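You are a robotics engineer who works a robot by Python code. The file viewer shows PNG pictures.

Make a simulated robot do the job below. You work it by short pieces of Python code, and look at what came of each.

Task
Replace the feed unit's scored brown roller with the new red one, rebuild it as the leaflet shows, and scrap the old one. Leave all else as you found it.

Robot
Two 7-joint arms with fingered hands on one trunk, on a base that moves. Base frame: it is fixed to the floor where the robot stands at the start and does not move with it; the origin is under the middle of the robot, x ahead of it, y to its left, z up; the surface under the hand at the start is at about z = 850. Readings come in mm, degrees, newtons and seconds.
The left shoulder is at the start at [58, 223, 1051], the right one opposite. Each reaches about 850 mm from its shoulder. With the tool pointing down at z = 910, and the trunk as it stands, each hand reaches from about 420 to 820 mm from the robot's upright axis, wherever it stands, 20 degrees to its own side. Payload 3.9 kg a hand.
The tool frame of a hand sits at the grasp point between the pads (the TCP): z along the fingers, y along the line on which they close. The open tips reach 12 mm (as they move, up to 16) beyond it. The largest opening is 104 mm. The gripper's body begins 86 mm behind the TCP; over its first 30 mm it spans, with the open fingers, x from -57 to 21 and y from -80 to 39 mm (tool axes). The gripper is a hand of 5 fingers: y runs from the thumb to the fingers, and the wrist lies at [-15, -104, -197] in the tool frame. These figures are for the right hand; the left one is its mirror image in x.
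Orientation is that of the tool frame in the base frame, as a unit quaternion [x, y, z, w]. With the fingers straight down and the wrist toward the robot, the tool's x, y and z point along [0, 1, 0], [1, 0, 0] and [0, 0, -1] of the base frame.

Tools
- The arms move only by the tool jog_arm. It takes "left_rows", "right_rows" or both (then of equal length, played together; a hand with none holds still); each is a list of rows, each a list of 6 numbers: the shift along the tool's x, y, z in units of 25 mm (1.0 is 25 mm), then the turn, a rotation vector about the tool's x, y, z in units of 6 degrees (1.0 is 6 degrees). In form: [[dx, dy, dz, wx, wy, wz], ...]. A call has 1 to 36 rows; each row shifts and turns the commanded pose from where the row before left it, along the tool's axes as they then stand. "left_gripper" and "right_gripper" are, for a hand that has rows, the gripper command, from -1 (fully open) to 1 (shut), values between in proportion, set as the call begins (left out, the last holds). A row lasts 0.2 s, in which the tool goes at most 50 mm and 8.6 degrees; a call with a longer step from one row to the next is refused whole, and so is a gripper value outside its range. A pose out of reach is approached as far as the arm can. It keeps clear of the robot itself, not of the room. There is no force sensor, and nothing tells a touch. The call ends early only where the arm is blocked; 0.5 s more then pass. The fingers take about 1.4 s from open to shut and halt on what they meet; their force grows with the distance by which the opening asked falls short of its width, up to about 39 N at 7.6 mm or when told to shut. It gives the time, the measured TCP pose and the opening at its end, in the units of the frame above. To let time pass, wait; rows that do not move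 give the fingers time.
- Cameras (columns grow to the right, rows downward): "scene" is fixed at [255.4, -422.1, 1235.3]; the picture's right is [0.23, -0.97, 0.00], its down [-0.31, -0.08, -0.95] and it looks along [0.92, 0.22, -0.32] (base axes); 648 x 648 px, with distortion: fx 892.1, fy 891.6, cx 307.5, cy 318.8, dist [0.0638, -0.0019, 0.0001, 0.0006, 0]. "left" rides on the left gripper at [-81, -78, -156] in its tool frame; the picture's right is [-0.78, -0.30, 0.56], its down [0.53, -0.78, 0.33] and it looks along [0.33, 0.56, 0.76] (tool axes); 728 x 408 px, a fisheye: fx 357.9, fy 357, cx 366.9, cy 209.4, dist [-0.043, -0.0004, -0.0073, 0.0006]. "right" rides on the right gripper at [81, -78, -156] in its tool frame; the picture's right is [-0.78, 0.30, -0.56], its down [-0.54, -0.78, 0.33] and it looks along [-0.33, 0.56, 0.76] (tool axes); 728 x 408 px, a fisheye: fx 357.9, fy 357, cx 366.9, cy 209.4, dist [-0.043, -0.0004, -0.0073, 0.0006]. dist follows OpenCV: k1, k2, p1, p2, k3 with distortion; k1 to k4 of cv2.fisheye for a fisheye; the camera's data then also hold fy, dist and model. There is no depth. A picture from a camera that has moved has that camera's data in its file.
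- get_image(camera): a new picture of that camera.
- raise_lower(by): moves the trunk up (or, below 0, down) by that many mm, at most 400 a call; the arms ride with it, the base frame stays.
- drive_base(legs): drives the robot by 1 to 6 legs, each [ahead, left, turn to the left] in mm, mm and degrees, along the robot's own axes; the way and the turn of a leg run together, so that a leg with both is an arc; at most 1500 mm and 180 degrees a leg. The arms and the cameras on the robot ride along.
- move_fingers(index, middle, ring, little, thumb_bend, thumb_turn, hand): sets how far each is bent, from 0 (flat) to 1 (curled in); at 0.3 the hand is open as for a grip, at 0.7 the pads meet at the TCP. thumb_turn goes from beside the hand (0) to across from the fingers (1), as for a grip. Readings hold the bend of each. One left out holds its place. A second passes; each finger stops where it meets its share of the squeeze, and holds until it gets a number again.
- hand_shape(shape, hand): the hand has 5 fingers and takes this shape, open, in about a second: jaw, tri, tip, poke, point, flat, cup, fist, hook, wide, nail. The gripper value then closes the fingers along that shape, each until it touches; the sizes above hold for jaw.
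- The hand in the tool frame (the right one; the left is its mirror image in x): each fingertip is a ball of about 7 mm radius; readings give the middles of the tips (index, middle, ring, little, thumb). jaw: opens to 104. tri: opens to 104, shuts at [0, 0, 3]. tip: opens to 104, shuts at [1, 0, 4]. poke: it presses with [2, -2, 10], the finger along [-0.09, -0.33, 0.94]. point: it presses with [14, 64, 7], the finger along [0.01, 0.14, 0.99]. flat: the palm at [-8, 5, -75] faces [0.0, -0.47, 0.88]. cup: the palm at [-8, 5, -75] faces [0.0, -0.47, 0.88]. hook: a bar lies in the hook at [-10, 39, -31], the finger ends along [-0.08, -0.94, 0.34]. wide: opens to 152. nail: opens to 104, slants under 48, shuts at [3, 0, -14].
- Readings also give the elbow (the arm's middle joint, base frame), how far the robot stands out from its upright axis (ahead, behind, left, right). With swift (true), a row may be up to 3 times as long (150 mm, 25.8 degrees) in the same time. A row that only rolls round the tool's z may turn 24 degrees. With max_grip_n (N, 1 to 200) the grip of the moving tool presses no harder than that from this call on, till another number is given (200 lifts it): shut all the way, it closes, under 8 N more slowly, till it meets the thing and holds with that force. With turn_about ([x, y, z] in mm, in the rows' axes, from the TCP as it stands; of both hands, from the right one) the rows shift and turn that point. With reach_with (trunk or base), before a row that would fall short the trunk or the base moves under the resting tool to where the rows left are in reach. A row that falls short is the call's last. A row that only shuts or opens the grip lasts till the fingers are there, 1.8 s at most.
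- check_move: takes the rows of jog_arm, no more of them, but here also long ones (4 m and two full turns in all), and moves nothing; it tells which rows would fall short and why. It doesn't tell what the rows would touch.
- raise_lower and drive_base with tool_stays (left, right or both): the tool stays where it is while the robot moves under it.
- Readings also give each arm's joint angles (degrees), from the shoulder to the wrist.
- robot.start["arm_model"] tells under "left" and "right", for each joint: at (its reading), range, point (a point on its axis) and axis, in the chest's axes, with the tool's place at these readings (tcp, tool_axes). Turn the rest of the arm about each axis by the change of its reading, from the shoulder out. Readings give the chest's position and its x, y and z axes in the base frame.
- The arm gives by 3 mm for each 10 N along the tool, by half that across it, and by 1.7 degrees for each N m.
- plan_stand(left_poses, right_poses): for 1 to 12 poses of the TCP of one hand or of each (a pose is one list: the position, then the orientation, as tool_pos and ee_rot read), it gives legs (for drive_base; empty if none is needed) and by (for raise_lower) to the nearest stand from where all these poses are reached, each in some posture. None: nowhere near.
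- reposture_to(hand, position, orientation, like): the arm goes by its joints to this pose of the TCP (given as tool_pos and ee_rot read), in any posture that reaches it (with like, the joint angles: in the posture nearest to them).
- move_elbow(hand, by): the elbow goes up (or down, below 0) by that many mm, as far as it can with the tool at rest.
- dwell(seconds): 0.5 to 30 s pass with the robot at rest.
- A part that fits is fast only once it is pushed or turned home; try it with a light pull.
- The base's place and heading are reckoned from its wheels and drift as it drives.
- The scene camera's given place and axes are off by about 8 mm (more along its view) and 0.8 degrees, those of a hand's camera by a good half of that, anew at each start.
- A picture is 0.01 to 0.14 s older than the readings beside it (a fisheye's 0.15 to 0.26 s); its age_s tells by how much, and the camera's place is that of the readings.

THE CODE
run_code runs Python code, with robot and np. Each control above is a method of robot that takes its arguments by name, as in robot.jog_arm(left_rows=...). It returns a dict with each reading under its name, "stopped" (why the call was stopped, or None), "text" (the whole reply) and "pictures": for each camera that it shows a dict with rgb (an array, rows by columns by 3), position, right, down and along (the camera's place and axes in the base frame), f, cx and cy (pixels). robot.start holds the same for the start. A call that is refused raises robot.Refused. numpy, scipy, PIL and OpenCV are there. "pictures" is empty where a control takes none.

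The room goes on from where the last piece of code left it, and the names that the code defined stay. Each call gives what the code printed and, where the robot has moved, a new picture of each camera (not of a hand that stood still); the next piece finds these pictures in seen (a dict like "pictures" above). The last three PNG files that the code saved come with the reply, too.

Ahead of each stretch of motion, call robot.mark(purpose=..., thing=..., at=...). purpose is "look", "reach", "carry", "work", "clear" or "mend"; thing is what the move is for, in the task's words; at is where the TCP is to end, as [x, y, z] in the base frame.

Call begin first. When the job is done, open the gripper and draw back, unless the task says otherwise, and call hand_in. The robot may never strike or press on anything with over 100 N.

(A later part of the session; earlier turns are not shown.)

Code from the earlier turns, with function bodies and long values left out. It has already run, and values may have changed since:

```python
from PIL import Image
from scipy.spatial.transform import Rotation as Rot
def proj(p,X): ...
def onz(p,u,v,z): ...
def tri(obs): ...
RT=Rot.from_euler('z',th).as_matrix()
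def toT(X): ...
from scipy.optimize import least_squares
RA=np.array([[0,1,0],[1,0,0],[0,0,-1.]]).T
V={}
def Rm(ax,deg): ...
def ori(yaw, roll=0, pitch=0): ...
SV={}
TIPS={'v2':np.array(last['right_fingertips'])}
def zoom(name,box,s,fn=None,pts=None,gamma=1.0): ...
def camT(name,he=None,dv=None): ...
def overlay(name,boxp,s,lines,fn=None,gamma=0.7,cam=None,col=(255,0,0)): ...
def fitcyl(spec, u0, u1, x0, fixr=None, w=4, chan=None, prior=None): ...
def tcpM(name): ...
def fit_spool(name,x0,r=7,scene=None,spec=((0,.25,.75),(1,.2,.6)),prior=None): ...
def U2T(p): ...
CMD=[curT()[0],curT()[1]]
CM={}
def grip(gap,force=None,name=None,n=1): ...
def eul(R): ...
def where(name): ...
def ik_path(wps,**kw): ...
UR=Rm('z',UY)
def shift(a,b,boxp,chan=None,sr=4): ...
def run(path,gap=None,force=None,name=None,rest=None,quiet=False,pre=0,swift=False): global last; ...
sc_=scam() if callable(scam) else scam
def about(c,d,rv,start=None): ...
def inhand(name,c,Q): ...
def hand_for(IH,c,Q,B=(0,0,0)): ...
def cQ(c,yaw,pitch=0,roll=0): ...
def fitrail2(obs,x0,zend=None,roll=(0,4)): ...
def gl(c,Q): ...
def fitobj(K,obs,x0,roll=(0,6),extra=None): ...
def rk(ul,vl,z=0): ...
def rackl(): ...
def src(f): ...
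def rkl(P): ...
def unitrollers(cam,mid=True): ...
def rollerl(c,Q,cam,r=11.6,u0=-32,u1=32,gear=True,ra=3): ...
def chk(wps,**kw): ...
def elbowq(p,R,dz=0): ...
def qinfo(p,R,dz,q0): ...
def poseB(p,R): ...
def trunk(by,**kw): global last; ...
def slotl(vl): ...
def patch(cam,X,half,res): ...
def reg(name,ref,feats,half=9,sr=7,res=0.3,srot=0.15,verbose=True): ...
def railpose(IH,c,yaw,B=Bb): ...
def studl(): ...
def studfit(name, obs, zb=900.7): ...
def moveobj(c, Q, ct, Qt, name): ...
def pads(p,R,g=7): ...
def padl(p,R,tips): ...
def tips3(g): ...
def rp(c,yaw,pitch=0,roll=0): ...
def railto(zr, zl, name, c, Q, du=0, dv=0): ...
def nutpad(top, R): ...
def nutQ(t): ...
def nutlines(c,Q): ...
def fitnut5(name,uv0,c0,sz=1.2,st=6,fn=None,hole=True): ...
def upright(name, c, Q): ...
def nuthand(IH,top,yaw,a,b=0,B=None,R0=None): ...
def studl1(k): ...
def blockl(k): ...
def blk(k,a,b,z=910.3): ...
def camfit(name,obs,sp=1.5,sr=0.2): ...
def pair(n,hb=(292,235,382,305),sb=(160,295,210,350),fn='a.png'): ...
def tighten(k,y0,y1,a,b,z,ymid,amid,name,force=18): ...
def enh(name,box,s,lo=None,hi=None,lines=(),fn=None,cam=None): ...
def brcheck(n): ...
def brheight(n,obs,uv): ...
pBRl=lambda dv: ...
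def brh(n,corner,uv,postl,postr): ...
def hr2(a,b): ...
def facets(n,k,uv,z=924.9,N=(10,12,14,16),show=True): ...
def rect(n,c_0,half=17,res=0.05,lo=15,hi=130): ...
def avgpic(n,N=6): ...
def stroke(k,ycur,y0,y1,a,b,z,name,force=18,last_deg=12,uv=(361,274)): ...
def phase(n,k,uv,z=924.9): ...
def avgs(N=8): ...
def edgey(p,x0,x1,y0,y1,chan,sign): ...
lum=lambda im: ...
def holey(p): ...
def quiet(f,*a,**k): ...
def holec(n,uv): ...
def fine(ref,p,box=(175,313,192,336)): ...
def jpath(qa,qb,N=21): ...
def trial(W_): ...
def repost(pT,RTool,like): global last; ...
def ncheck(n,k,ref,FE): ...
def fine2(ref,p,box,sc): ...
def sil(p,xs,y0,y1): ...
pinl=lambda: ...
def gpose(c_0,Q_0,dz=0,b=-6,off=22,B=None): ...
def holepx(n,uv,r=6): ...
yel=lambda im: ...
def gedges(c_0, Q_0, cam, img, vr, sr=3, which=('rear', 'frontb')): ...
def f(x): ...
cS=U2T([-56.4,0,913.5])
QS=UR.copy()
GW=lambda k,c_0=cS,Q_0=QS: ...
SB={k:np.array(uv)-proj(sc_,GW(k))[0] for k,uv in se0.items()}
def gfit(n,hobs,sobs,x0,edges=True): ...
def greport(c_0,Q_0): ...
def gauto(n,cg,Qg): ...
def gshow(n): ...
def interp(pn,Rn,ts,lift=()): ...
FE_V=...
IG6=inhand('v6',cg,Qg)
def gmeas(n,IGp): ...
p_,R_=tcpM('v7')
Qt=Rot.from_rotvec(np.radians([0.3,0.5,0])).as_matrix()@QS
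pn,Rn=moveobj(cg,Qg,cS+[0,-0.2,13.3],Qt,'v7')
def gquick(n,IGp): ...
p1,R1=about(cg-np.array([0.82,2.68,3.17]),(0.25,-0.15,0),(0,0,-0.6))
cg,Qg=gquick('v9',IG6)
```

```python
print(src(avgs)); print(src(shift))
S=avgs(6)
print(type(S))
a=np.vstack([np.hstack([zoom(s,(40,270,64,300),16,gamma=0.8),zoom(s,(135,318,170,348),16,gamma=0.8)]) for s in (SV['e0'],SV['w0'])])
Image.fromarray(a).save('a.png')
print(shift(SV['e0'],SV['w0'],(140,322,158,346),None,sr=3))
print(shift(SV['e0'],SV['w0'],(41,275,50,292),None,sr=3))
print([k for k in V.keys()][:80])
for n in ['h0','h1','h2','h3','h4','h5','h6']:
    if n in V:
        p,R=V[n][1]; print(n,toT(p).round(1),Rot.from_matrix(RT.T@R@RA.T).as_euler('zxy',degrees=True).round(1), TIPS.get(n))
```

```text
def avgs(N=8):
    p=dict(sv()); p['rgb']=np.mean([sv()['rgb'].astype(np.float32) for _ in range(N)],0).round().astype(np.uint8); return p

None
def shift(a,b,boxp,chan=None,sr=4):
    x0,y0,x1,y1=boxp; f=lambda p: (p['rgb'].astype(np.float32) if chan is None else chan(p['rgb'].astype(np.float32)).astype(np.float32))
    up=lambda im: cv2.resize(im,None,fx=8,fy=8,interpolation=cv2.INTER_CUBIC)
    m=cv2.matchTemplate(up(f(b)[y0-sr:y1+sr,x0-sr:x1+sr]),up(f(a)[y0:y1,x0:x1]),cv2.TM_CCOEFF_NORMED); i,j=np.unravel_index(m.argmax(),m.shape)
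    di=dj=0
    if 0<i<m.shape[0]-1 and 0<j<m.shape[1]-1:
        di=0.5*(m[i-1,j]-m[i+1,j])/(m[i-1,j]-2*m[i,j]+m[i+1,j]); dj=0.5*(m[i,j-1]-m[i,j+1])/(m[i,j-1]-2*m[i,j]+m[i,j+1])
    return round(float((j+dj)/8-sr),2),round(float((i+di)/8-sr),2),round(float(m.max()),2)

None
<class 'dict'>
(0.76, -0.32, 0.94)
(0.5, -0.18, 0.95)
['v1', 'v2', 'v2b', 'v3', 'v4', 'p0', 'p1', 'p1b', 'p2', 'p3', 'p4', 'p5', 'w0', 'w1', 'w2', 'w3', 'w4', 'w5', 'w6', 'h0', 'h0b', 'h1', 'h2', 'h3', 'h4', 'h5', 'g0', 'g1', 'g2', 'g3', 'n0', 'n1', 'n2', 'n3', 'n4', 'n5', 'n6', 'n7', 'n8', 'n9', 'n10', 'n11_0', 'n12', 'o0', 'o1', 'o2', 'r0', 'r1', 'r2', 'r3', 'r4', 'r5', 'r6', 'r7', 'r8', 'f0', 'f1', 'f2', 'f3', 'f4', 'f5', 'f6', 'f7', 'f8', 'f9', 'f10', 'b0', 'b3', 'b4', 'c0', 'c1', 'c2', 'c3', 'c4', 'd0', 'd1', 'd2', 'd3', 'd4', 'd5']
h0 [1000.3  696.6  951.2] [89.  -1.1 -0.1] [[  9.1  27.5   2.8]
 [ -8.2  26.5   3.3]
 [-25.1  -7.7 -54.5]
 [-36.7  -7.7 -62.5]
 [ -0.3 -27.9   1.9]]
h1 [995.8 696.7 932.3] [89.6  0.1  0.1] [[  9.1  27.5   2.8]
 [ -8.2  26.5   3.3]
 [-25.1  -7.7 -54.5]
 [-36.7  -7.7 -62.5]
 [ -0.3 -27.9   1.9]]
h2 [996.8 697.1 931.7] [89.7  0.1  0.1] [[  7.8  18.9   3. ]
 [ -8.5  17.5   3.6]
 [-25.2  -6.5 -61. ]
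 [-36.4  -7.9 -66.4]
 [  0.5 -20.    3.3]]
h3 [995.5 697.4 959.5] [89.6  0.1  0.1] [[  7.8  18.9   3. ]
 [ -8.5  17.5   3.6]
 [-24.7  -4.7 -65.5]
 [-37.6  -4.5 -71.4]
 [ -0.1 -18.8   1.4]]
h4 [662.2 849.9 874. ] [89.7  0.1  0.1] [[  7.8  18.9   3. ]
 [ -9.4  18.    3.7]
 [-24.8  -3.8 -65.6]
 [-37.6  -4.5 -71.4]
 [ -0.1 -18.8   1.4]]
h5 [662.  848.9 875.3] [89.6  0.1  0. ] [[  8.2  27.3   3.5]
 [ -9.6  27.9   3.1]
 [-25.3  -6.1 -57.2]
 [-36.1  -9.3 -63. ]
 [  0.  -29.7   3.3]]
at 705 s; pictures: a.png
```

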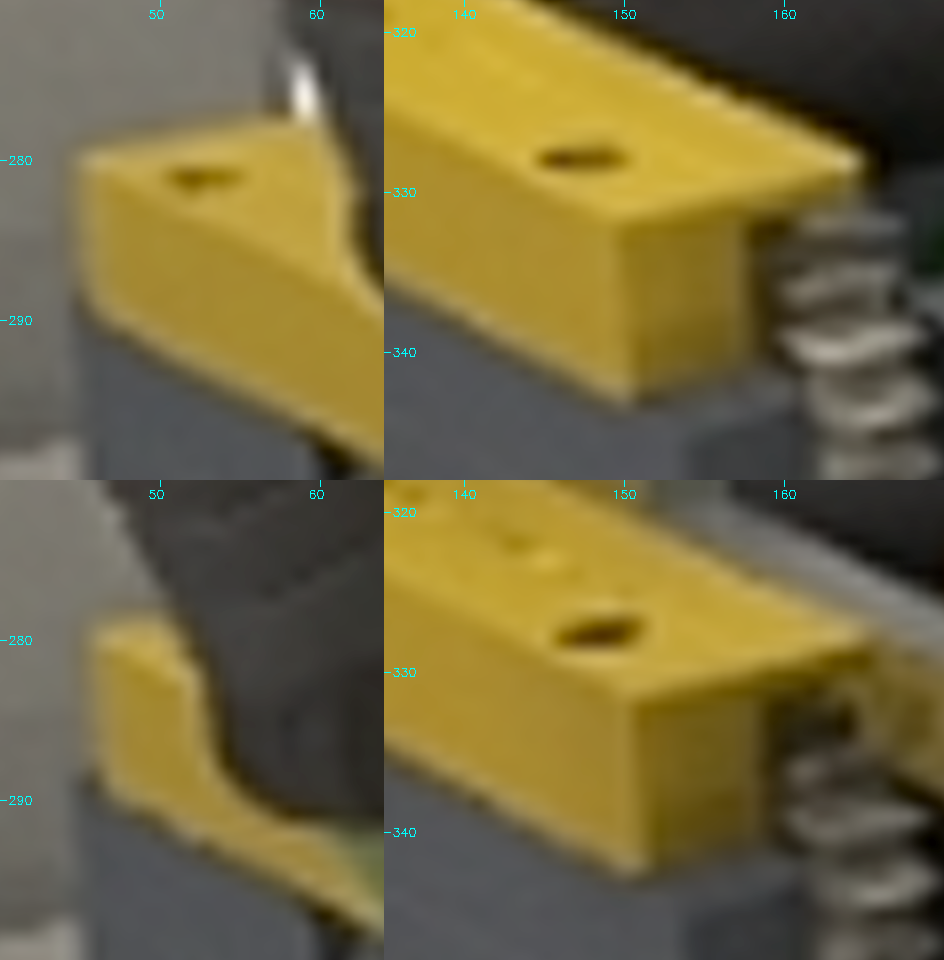

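```python
V['x0']=V.pop('w0'); SV['x0']=SV.pop('w0'); CM['x0']=CM.pop('w0'); TIPS['x0']=TIPS.pop('w0')
a=np.vstack([np.hstack([V[n][0]['rgb'] for n in r]) for r in (('h0','h2'),('h3','h4'),('h5','u0'))])
Image.fromarray(a).save('a.png')
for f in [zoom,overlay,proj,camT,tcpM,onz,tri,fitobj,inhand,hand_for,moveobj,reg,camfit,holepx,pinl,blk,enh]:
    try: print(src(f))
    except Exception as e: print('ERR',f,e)
```

```text
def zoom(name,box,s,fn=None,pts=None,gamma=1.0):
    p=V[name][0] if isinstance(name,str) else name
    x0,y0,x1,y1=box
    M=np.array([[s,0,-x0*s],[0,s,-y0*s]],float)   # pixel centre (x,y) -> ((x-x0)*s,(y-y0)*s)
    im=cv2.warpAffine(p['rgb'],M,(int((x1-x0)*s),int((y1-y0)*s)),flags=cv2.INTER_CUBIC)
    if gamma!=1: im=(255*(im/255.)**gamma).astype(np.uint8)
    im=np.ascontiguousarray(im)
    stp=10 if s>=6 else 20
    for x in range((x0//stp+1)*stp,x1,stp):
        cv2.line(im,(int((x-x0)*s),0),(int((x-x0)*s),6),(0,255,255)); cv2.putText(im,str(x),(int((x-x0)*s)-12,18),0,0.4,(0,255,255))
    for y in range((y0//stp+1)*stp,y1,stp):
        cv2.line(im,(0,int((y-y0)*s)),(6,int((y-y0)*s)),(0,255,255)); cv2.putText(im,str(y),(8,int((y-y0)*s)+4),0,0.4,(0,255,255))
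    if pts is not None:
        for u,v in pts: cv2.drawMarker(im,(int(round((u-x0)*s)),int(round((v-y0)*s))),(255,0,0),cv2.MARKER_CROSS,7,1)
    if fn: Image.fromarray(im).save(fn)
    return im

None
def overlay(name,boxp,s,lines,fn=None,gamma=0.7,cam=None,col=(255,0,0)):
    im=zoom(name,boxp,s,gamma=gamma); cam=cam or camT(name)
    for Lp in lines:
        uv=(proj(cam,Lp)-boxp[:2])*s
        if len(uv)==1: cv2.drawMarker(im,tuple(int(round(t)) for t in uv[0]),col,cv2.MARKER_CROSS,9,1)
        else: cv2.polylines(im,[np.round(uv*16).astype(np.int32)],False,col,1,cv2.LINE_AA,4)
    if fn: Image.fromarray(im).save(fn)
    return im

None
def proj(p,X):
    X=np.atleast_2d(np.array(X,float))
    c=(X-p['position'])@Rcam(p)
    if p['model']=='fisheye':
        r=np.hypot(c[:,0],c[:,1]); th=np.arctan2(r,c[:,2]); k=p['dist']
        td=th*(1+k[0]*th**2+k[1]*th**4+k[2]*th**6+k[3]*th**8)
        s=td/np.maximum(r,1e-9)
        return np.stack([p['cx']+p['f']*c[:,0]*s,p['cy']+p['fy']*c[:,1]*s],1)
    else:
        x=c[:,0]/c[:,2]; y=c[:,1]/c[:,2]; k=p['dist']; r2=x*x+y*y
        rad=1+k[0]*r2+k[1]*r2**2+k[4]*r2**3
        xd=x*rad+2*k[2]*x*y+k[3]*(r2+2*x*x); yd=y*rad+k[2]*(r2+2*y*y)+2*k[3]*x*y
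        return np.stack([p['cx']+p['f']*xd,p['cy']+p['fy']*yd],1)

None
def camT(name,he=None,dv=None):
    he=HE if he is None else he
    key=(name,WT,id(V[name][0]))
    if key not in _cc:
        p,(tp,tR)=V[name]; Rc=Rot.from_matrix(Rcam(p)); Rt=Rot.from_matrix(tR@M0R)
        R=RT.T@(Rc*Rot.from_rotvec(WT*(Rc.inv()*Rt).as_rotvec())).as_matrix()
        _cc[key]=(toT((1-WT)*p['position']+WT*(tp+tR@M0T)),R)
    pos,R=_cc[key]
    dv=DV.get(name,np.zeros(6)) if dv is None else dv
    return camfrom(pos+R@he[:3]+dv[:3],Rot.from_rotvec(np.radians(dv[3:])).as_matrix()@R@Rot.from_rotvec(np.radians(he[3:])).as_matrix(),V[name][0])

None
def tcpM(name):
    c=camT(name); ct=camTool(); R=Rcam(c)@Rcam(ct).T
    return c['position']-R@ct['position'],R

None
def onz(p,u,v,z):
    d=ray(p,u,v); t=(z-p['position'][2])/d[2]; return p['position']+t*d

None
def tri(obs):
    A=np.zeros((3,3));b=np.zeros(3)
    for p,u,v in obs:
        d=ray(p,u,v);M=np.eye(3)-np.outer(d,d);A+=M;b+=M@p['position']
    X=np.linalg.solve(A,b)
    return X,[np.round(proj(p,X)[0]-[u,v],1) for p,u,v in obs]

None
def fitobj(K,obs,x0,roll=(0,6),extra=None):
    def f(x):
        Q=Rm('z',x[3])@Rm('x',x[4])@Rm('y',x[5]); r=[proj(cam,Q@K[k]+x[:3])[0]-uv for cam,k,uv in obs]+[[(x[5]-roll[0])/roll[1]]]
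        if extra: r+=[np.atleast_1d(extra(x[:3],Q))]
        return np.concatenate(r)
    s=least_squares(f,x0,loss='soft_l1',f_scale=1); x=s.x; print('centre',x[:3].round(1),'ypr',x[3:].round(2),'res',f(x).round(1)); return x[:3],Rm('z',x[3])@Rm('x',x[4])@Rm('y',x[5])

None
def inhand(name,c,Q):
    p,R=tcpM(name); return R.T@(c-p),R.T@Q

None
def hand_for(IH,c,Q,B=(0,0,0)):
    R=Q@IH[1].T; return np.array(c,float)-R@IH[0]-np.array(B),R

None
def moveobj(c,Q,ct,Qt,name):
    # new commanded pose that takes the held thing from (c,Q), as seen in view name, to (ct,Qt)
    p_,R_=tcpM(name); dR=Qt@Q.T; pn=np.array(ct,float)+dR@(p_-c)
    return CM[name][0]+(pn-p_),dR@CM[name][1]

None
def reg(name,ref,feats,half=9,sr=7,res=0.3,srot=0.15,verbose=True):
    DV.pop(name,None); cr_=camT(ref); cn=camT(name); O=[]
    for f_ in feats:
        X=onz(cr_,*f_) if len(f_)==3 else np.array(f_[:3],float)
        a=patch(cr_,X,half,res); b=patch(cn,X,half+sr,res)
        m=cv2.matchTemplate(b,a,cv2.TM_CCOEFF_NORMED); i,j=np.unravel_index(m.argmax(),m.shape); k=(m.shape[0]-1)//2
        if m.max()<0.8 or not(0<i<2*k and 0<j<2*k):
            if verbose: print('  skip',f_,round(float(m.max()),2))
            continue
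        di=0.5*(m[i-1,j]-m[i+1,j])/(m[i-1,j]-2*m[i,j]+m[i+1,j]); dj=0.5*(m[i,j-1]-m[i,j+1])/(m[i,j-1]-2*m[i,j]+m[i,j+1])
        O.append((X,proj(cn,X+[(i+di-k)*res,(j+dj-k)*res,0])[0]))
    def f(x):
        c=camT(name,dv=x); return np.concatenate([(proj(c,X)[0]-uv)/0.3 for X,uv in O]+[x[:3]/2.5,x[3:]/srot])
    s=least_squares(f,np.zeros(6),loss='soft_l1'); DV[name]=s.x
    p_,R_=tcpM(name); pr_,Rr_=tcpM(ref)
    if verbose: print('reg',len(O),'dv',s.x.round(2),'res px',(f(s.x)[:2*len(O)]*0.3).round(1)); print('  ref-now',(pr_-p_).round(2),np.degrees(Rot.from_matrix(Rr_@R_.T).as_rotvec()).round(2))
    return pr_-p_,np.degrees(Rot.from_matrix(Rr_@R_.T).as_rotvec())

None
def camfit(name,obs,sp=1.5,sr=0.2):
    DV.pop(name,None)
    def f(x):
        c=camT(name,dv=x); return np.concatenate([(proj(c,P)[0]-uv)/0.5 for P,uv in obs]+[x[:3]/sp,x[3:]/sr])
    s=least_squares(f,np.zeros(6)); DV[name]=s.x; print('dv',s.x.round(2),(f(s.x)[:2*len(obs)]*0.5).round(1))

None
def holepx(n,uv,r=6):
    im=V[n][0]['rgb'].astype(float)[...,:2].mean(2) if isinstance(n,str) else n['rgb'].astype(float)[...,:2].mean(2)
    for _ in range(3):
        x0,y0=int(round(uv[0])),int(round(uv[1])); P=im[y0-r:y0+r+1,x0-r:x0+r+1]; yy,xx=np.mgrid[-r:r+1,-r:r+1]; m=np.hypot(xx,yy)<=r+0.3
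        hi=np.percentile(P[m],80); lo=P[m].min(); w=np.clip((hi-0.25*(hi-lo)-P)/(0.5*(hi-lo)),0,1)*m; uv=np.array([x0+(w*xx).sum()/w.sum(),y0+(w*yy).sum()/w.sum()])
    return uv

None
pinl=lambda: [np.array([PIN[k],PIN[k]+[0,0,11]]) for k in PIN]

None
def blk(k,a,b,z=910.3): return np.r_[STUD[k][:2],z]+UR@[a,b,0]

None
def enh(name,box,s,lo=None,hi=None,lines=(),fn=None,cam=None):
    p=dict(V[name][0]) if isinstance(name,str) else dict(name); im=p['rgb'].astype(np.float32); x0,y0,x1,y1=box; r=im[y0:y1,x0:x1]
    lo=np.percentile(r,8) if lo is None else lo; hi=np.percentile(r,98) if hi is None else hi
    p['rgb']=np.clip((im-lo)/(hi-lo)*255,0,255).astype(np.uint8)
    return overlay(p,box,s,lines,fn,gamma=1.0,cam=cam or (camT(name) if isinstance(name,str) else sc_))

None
at 705 s; pictures: a.png
```

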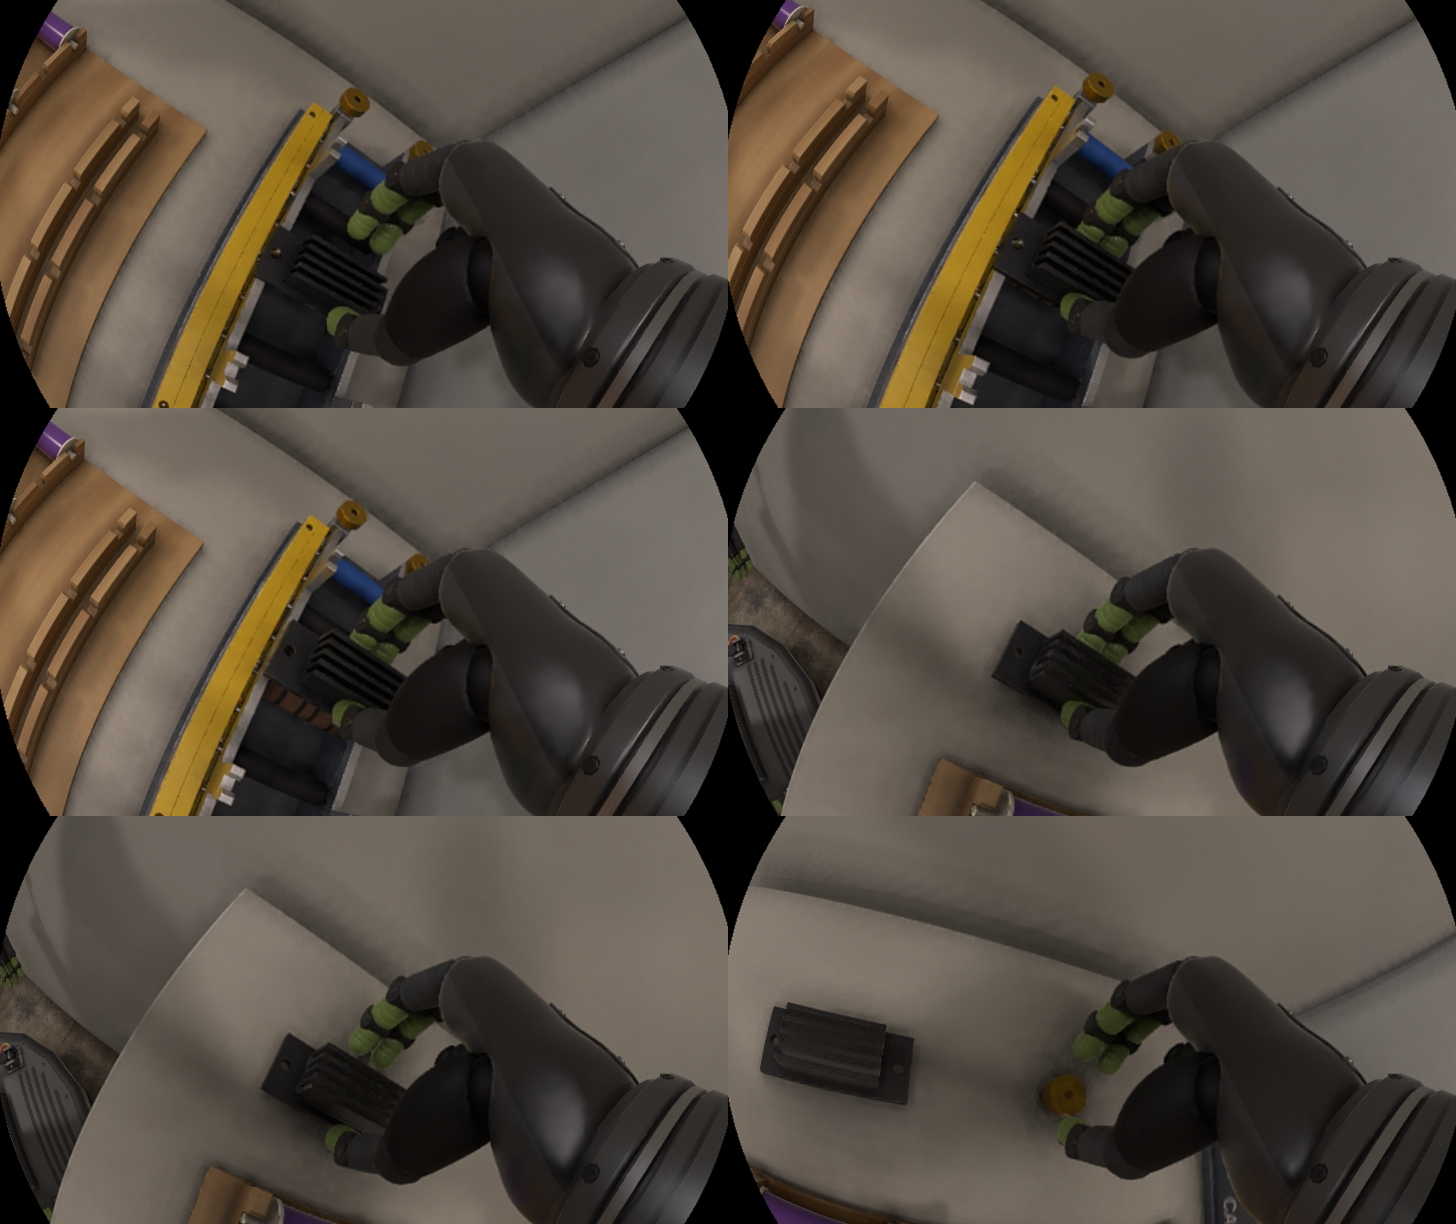

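```python
a=np.hstack([zoom(SV[n],(60,200,240,340),4,gamma=0.6) for n in ('h2','h3') if n in SV])
Image.fromarray(a).save('a.png')
Image.fromarray(np.hstack([enh('u0',(20,170,200,300),5,lo=5,hi=90),enh('h5',(250,205,410,335),5,lo=5,hi=90)])).save('b.png')
Image.fromarray(np.hstack([enh('h0',(245,215,405,335),5,lo=5,hi=90),enh('h3',(255,200,415,320),5,lo=5,hi=90)])).save('c.png')
print([n for n in SV.keys()])
```

```text
['w3', 'h0', 'h1', 'h2', 'h3', 'h4', 'h5', 'g0', 'g1', 'g2', 'g3', 'n0', 'n1', 'n2', 'n3', 'n4', 'n5', 'n6', 'n7', 'n8', 'n9', 'n10', 'n11_0', 'n12', 'o0', 'o1', 'o2', 'r0', 'r1', 'r2', 'r3', 's0', 's1', 's2', 's3', 'r4', 'r5', 's5', 'r6', 'r7', 'r8a', 'r8', 'f0', 'f1', 'f2', 'f3', 'f4', 'f5', 'f6', 'f7', 'f8', 'f9', 'f10', 'b0', 'b1', 'b2', 'b3', 'b4', 'c0', 'c1', 'c2', 'c3', 'c4', 'd0', 'd1', 'd2', 'd3', 'd4', 'd5', 'd6', 'd7', 'd8', 'd9', 'e0', 'e1a', 'e1', 'e2', 'e3', 'e4', 'e5', 'e6', 'i0', 'i1', 'i2', 'i3', 'i4', 'i5', 'i6', 'j0', 'j1', 'j2', 'j3', 'j4', 'j5', 'j6', 'k0', 'k1', 'k2', 'k3', 'k4', 'k5', 'k6', 'l0', 'l1', 'l2', 'l3', 'l4', 'l5', 'l6', 'l7', 'l8', 'l9', 'm0', 'm1', 'm2', 'm3', 'm4', 'm5', 'm6', 'm7', 'm8', 'm9', 'm10', 'm11', 'm12', 'q0', 'q1', 'q2', 'q3', 'q4', 'q5', 'q6', 'q7', 'q8', 'q9', 'q10a', 'q10', 'q11', 'q12', 's4', 's6', 's7', 's8', 's9', 's10', 's11a', 's11', 's12', 's13a', 's13b', 's13', 's14', 's15a', 's15b', 's15', 's16a', 's16b', 's16', 's17a', 's17b', 's17', 's18', 't0', 't1', 't2', 't3', 't4', 't5', 't6', 't7', 't8', 't9', 't10', 't11a', 't11', 't12', 't13', 't14', 'u0', 'u1', 'u2', 'u3', 'u4', 'u5', 'u6', 'u7', 'u8', 'u9a', 'u9', 'u10', 'v0', 'v1', 'v2', 'v3', 'v4', 'v5', 'v6', 'v7', 'v8', 'v9', 'x0']
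at 705 s; pictures: a.png, b.png, c.png
```

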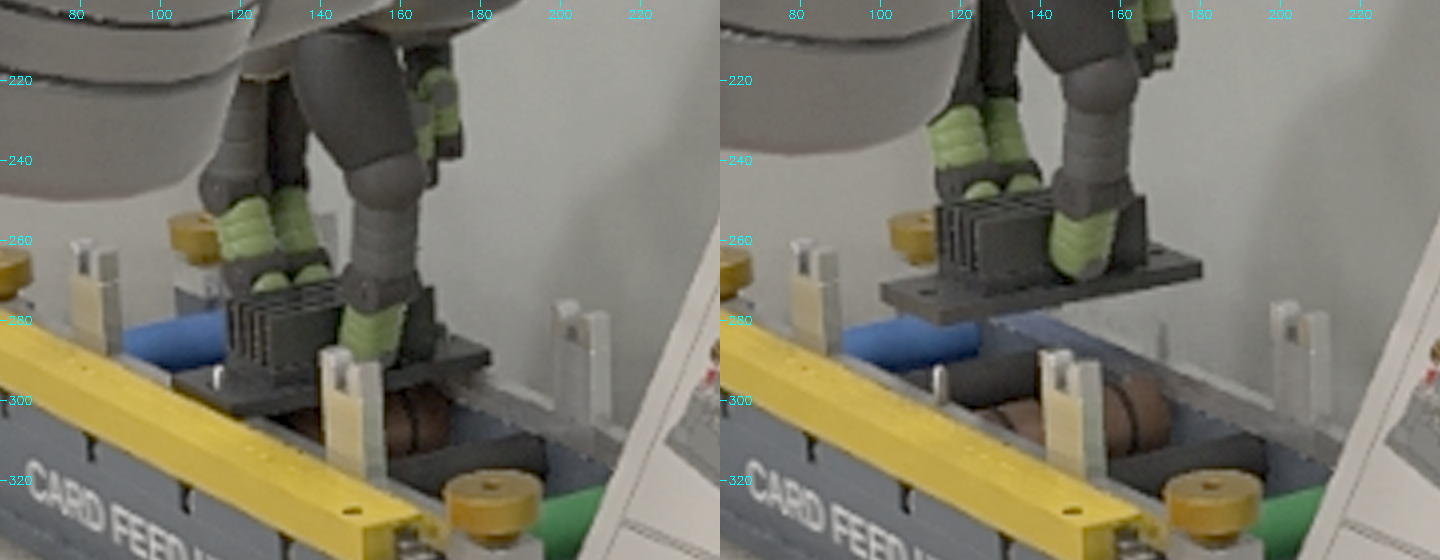

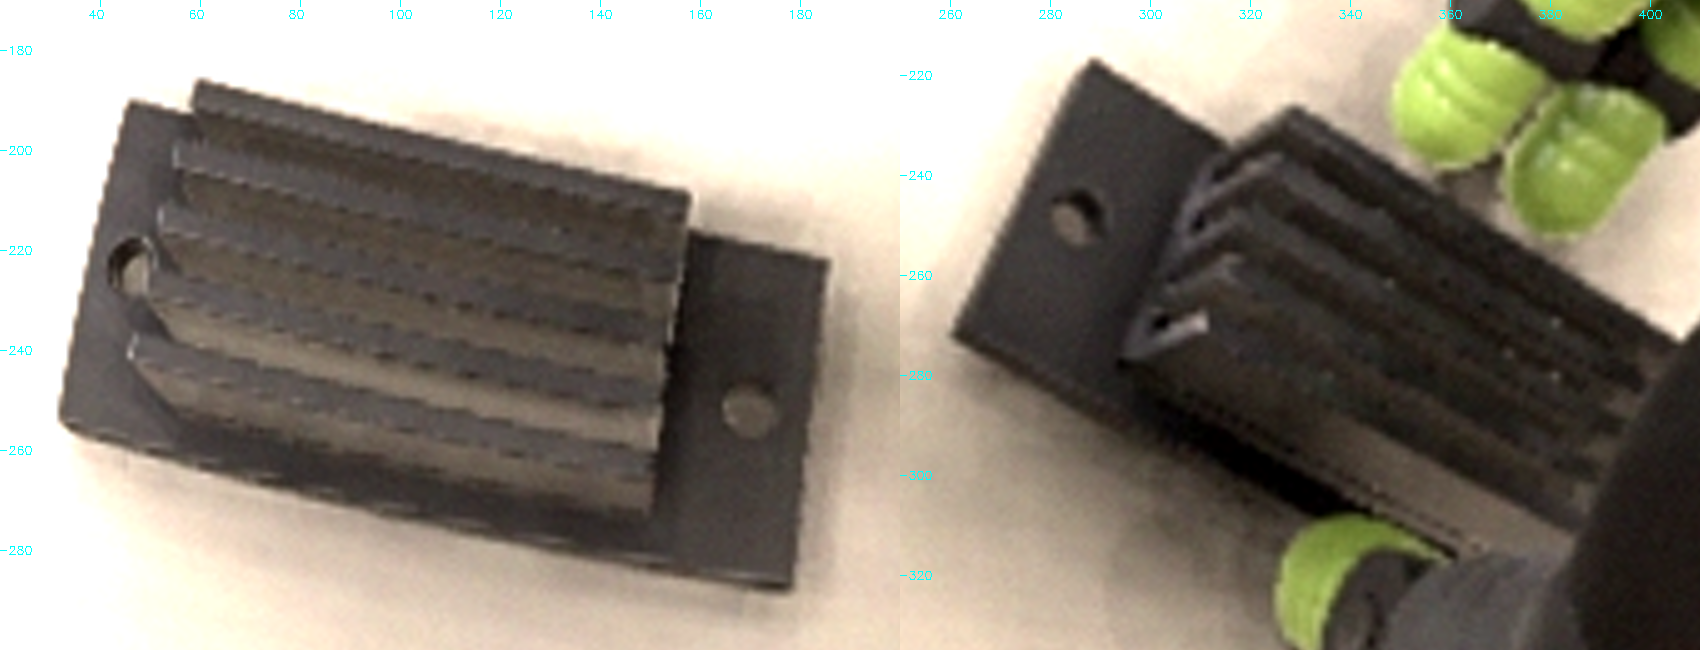

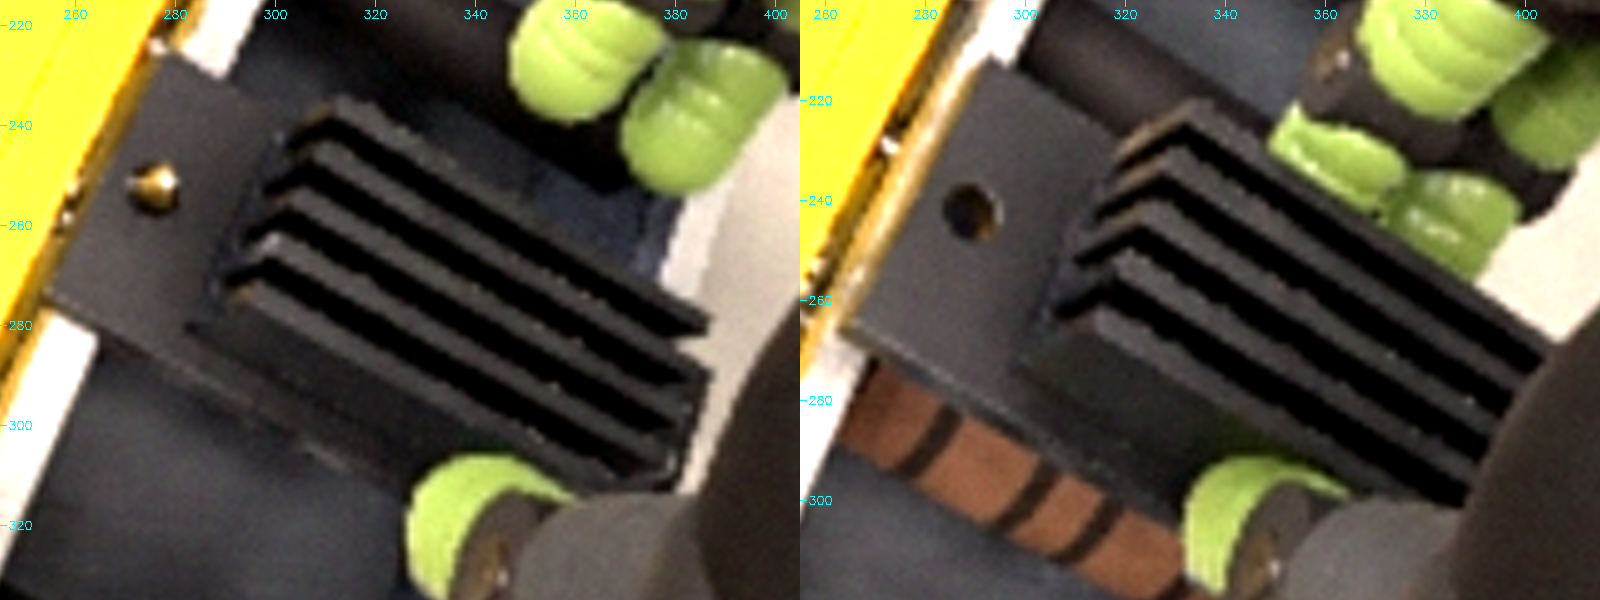

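```python
def HKm(g):
    a,b,c,d,h,t=g
    return {'FL':np.array([-a,b,0.]),'FR':np.array([-a,-b,0.]),'BL':np.array([a,b,0.]),'BR':np.array([a,-b,0.]),'hF':np.array([-38.,0,0]),'hB':np.array([38.,0,0]),
     'fFL':np.array([-c,d,h]),'fFR':np.array([-c,-d,h]),'fBL':np.array([c,d,h]),'fBR':np.array([c,-d,h]),'FRb':np.array([-a,-b,-t]),'BRb':np.array([a,-b,-t]),'FLb':np.array([-a,b,-t]),'BLb':np.array([a,b,-t])}
HO={'cnt':[('u0',k,uv) for k,uv in dict(FL=(45.6,189.8),BL=(186.2,222),BRb=(179,288.2),FR=(31.8,253.6),hB=(170,252),hF=(46,223.4),fFL=(59.6,185.8),fBL=(158.4,208.6),fFR=(45.4,241),fBR=(151.2,264.6)).items()],
 'cnt5':[('h5',k,uv) for k,uv in dict(FL=(288.4,216.4),FR=(260.2,272),hF=(286.2,248.2),fFL=(328.8,225.8),fFR=(311.6,271)).items()],
 'seat':[('h0',k,uv) for k,uv in dict(FL=(277,225.4),FR=(253.4,273.6),hF=(275.8,252.6),fFL=(313,234),fFR=(294.4,274.6),fBL=(387,279.8)).items()],
 'h3':[('h3',k,uv) for k,uv in dict(FL=(293,212),FR=(263,265.2),hF=(289.6,242.4),fFL=(334.4,219.4),fFR=(314.2,264.4)).items()]+[('S',k,uv) for k,uv in dict(FL=(100.3,271),FR=(116.3,276.3),FRb=(116.3,281.3),BR=(180.5,265),BRb=(180.5,269.3),hF=(112.3,273.3),hB=(169,263.5),fBR=(166.5,249)).items()]}
def fH(x_):
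    K=HKm(x_[:6]); r=[]
    for i,(k,obs) in enumerate(HO.items()):
        p=x_[6+6*i:12+6*i]; Q=Rm('z',p[3])@Rm('x',p[4])@Rm('y',p[5])
        for n,kk,uv in obs: r.append(proj(sc_ if n=='S' else camT(n),Q@K[kk]+p[:3])[0]-uv)
        r.append(p[4:]/(0.1 if k!='h3' else 3))
    return np.concatenate(r)
s_=least_squares(fH,np.r_[44,17,26,13,20,5, 662,849,854,0,0,0, 662,849,854,0,0,0, 996,697,915,0,0,0, 996,697,943,0,0,0],loss='soft_l1')
print(s_.x[:6].round(1)); print(s_.x[6:].reshape(-1,6).round(2)); print(s_.fun.round(1))
HG=s_.x[:6].copy(); HK=HKm(HG); HX=s_.x[6:].reshape(-1,6).copy()
print(tcpM('h3')[0],tcpM('h5')[0],tcpM('h2')[0])
Image.fromarray(np.hstack([zoom(avgs(6),(100,270,190,310),10,gamma=0.7),zoom('x0',(360,235,420,275),10,gamma=0.7)])).save('a.png')
print(proj(sc_,[U2T([-38,0,910.3]),U2T([-38,0,922]),U2T([38,0,910.3]),U2T([38,0,922])]))
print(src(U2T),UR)
```

```text
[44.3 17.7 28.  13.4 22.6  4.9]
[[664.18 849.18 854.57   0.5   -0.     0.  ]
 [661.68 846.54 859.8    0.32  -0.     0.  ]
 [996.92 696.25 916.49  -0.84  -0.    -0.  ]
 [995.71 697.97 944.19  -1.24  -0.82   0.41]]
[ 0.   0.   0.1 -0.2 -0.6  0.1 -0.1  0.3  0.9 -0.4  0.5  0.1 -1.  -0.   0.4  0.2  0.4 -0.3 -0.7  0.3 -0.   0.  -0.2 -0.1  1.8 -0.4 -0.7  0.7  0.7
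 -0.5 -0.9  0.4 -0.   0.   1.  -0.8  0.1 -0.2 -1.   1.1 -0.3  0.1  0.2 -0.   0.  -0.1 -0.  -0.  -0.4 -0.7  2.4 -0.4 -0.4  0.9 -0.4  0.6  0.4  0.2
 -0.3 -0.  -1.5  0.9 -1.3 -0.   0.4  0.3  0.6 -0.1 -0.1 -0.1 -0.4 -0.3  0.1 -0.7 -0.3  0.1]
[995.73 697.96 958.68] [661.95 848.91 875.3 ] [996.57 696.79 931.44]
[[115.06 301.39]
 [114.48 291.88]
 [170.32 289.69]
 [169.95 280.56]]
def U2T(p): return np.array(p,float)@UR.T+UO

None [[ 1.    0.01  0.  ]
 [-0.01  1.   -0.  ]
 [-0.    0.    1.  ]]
at 705 s; pictures: a.png
```

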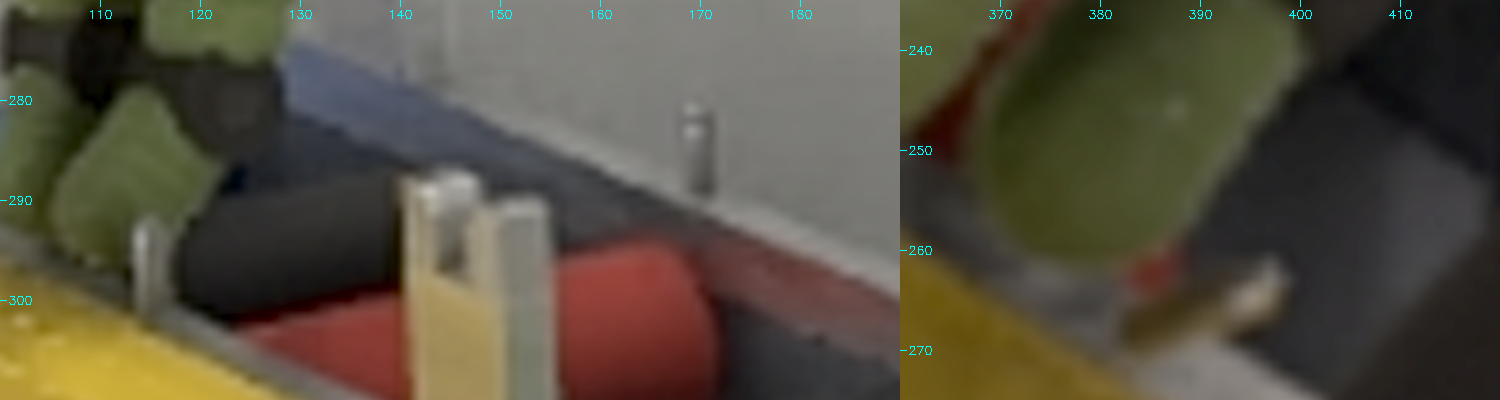

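```python
HO2={'cnt':HO['cnt']+HO['cnt5'],'seat':HO['seat'],'h3':HO['h3']}
def fH(x_):
    K=HKm(x_[:6]); r=[]
    for i,(k,obs) in enumerate(HO2.items()):
        p=x_[6+6*i:12+6*i]; Q=Rm('z',p[3])@Rm('x',p[4])@Rm('y',p[5])
        for n,kk,uv in obs: r.append(proj(sc_ if n=='S' else camT(n),Q@K[kk]+p[:3])[0]-uv)
        r.append(p[4:]/(0.1 if k=='seat' else 3))
    return np.concatenate(r)
s_=least_squares(fH,np.r_[44,17,26,13,20,5, 662,849,854,0,0,0, 996,697,915,0,0,0, 996,697,943,0,0,0],loss='soft_l1')
print(s_.x[:6].round(1)); print(s_.x[6:].reshape(-1,6).round(2)); print(s_.fun.round(1))
def headl(c,Q,g=None):
    a,b,cc,d,h,t=HG if g is None else g
    L=[np.array([[-a,b,0],[-a,-b,0],[a,-b,0],[a,b,0],[-a,b,0]]),np.array([[-a,b,-t],[-a,-b,-t],[a,-b,-t]]),np.array([[-cc,d,h],[-cc,-d,h],[cc,-d,h],[cc,d,h],[-cc,d,h]])]
    th=np.linspace(0,2*np.pi,25)
    L+=[np.c_[s*38+3*np.cos(th),3*np.sin(th),0*th] for s in (-1,1)]
    out=[]
    for l in L:
        if len(l)<10: l=np.vstack([np.linspace(l[i],l[i+1],8) for i in range(len(l)-1)])
        out.append(l@Q.T+c)
    return out
p=s_.x[6:12]; Qc=Rm('z',p[3])@Rm('x',p[4])@Rm('y',p[5])
Image.fromarray(np.hstack([enh('u0',(20,170,200,300),5,lo=5,hi=90,lines=headl(p[:3],Qc,s_.x[:6])),enh('h5',(250,205,410,335),5,lo=5,hi=90,lines=headl(p[:3],Qc,s_.x[:6]))])).save('b.png')
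Image.fromarray(np.hstack([enh('h4',(250,205,410,335),5,lo=5,hi=90,lines=headl(p[:3],Qc,s_.x[:6])),enh('u1',(20,160,200,290),5,lo=5,hi=90,lines=headl(p[:3],Qc,s_.x[:6]))])).save('a.png')
print(tcpM('h4')[0],CM.get('h4'),CM.get('h5'))
```

```text
[44.7 17.9 28.2 13.6 22.9  4.7]
[[663.79 849.6  852.83   0.58  -0.25   0.59]
 [997.55 696.85 914.74  -0.94  -0.    -0.  ]
 [995.82 697.98 944.06  -1.25  -0.84   0.42]]
[-0.2 -0.3 -0.4 -0.2 -1.   0.1 -0.4  0.3  0.1 -0.5  0.7  0.1 -0.7 -0.4  0.5  0.1  0.6 -0.4 -0.6  0.2  0.   0.9  3.1 -0.6  0.1  1.2  0.1  0.4 -0.7
  0.1 -0.1  0.2  1.  -0.9  0.  -0.1 -0.7  1.3 -0.2  0.1  0.1  0.1 -0.1 -0.2 -0.  -0.  -0.6 -1.2  1.8 -0.2 -0.3  1.  -0.2  0.1  0.4  0.3 -0.6  0.
 -1.6  1.1 -1.4  0.   0.9  0.4  1.  -0.2  0.  -0.  -0.3 -0.2  0.4 -0.8 -0.3  0.1]
[662.21 849.94 874.  ] (array([665. , 852. , 871.5]), array([[-1.  ,  0.01,  0.  ],
       [ 0.01,  1.  ,  0.  ],
       [ 0.  ,  0.  , -1.  ]])) (array([665. , 852. , 870.5]), array([[-1.  ,  0.01,  0.  ],
       [ 0.01,  1.  ,  0.  ],
       [ 0.  ,  0.  , -1.  ]]))
at 705 s; pictures: b.png, a.png
```

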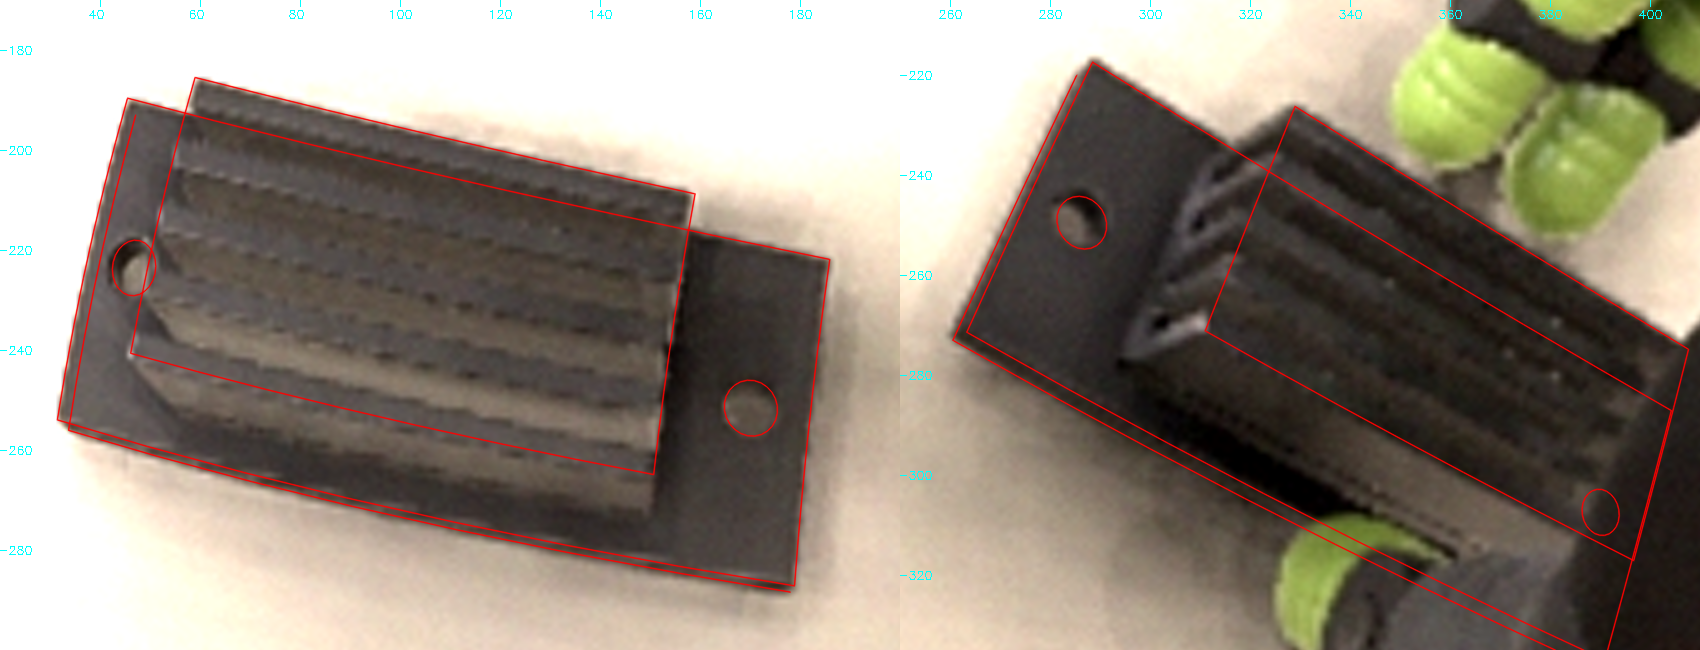

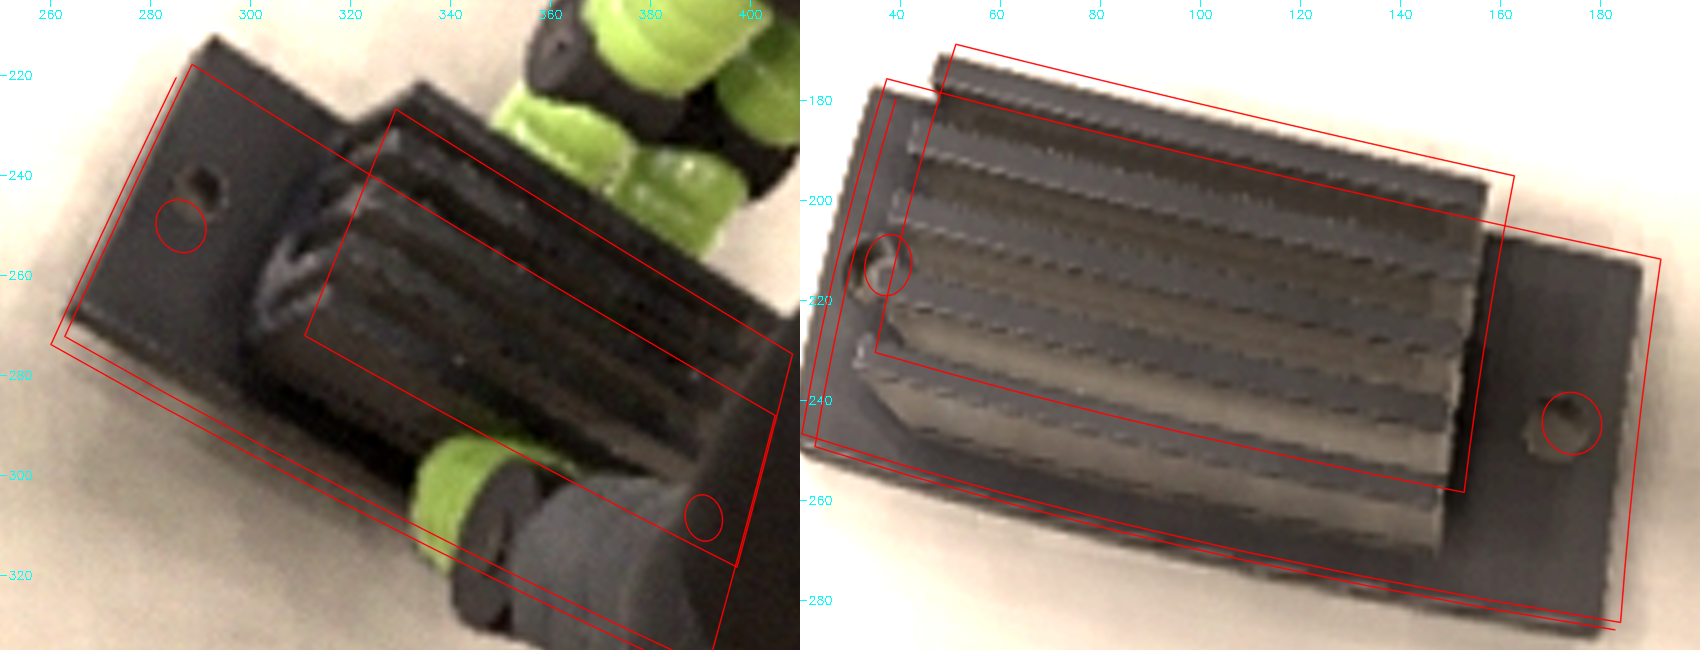

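```python
HG=np.array([44.5,17.8,28.1,13.5,22.7,4.8]); HK=HKm(HG)
print(rk(671.5,765,875),rk(671.5,685,875),rk(671.5,645,875))
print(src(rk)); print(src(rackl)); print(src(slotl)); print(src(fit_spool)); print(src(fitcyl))
Image.fromarray(V['u0'][0]['rgb']).save('a.png')
for uv in [(40,362),(100,385),(180,405)]: print(onz(camT('u0'),*uv,855))
W=[(CMD[0]+[0,0,45],None),((880,760,985),ori(25)),((700,845,950),ori(82)),((665,852,893),ori(90.3))]
chk(W)
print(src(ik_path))
```

```text
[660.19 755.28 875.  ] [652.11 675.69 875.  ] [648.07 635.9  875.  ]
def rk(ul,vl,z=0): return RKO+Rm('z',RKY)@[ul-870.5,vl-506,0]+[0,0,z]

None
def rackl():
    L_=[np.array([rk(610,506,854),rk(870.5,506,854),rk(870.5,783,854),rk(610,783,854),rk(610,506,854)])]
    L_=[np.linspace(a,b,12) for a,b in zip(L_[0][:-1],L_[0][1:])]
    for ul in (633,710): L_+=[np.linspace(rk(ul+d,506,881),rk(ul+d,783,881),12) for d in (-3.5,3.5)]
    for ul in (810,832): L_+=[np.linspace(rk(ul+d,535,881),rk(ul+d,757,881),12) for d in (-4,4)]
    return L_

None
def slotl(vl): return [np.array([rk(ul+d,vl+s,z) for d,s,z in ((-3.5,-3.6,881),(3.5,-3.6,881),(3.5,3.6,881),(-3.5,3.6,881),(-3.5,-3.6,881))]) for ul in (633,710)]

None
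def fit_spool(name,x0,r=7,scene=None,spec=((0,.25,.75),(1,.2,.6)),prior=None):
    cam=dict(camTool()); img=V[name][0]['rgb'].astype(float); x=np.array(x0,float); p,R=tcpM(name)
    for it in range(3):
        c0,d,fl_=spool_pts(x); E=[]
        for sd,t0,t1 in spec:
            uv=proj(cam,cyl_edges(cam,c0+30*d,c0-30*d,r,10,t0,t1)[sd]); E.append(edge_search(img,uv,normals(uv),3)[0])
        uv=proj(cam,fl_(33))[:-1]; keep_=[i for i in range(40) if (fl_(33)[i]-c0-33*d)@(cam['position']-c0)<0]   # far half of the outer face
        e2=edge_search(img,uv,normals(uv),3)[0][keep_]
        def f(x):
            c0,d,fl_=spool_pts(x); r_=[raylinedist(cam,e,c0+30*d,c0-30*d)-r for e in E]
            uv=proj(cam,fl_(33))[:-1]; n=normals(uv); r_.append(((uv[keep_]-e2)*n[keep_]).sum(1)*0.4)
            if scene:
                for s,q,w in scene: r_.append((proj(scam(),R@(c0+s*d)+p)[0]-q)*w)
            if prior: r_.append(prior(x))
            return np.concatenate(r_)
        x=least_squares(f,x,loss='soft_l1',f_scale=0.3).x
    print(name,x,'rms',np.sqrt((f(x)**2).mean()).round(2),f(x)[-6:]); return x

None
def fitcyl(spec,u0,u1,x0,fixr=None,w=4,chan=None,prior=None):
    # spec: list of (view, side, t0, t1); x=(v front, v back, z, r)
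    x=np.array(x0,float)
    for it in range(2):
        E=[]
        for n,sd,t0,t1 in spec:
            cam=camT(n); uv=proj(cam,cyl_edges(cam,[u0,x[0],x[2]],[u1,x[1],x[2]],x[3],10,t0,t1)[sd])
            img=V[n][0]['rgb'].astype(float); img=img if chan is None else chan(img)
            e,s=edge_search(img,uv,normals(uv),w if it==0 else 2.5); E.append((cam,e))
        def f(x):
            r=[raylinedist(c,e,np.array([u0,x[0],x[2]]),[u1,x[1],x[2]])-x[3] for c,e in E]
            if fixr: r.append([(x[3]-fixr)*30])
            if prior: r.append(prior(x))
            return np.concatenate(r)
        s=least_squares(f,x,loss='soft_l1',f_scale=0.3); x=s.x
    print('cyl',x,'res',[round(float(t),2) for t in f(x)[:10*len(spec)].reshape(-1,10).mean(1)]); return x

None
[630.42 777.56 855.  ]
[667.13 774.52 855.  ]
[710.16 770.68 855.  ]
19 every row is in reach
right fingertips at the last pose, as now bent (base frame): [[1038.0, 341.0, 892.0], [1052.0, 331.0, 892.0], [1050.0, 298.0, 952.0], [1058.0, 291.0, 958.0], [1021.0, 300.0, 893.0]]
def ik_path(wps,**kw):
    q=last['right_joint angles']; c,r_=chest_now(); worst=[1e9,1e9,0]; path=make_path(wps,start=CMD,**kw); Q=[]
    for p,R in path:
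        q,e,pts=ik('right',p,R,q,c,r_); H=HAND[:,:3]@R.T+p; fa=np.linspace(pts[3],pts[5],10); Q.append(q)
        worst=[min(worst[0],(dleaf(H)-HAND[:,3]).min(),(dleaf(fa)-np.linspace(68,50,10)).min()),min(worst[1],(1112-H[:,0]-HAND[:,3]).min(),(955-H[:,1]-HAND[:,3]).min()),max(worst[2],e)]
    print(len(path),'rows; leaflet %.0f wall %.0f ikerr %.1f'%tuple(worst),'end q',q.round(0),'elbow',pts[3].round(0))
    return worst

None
at 705 s; pictures: scene, a.png
```

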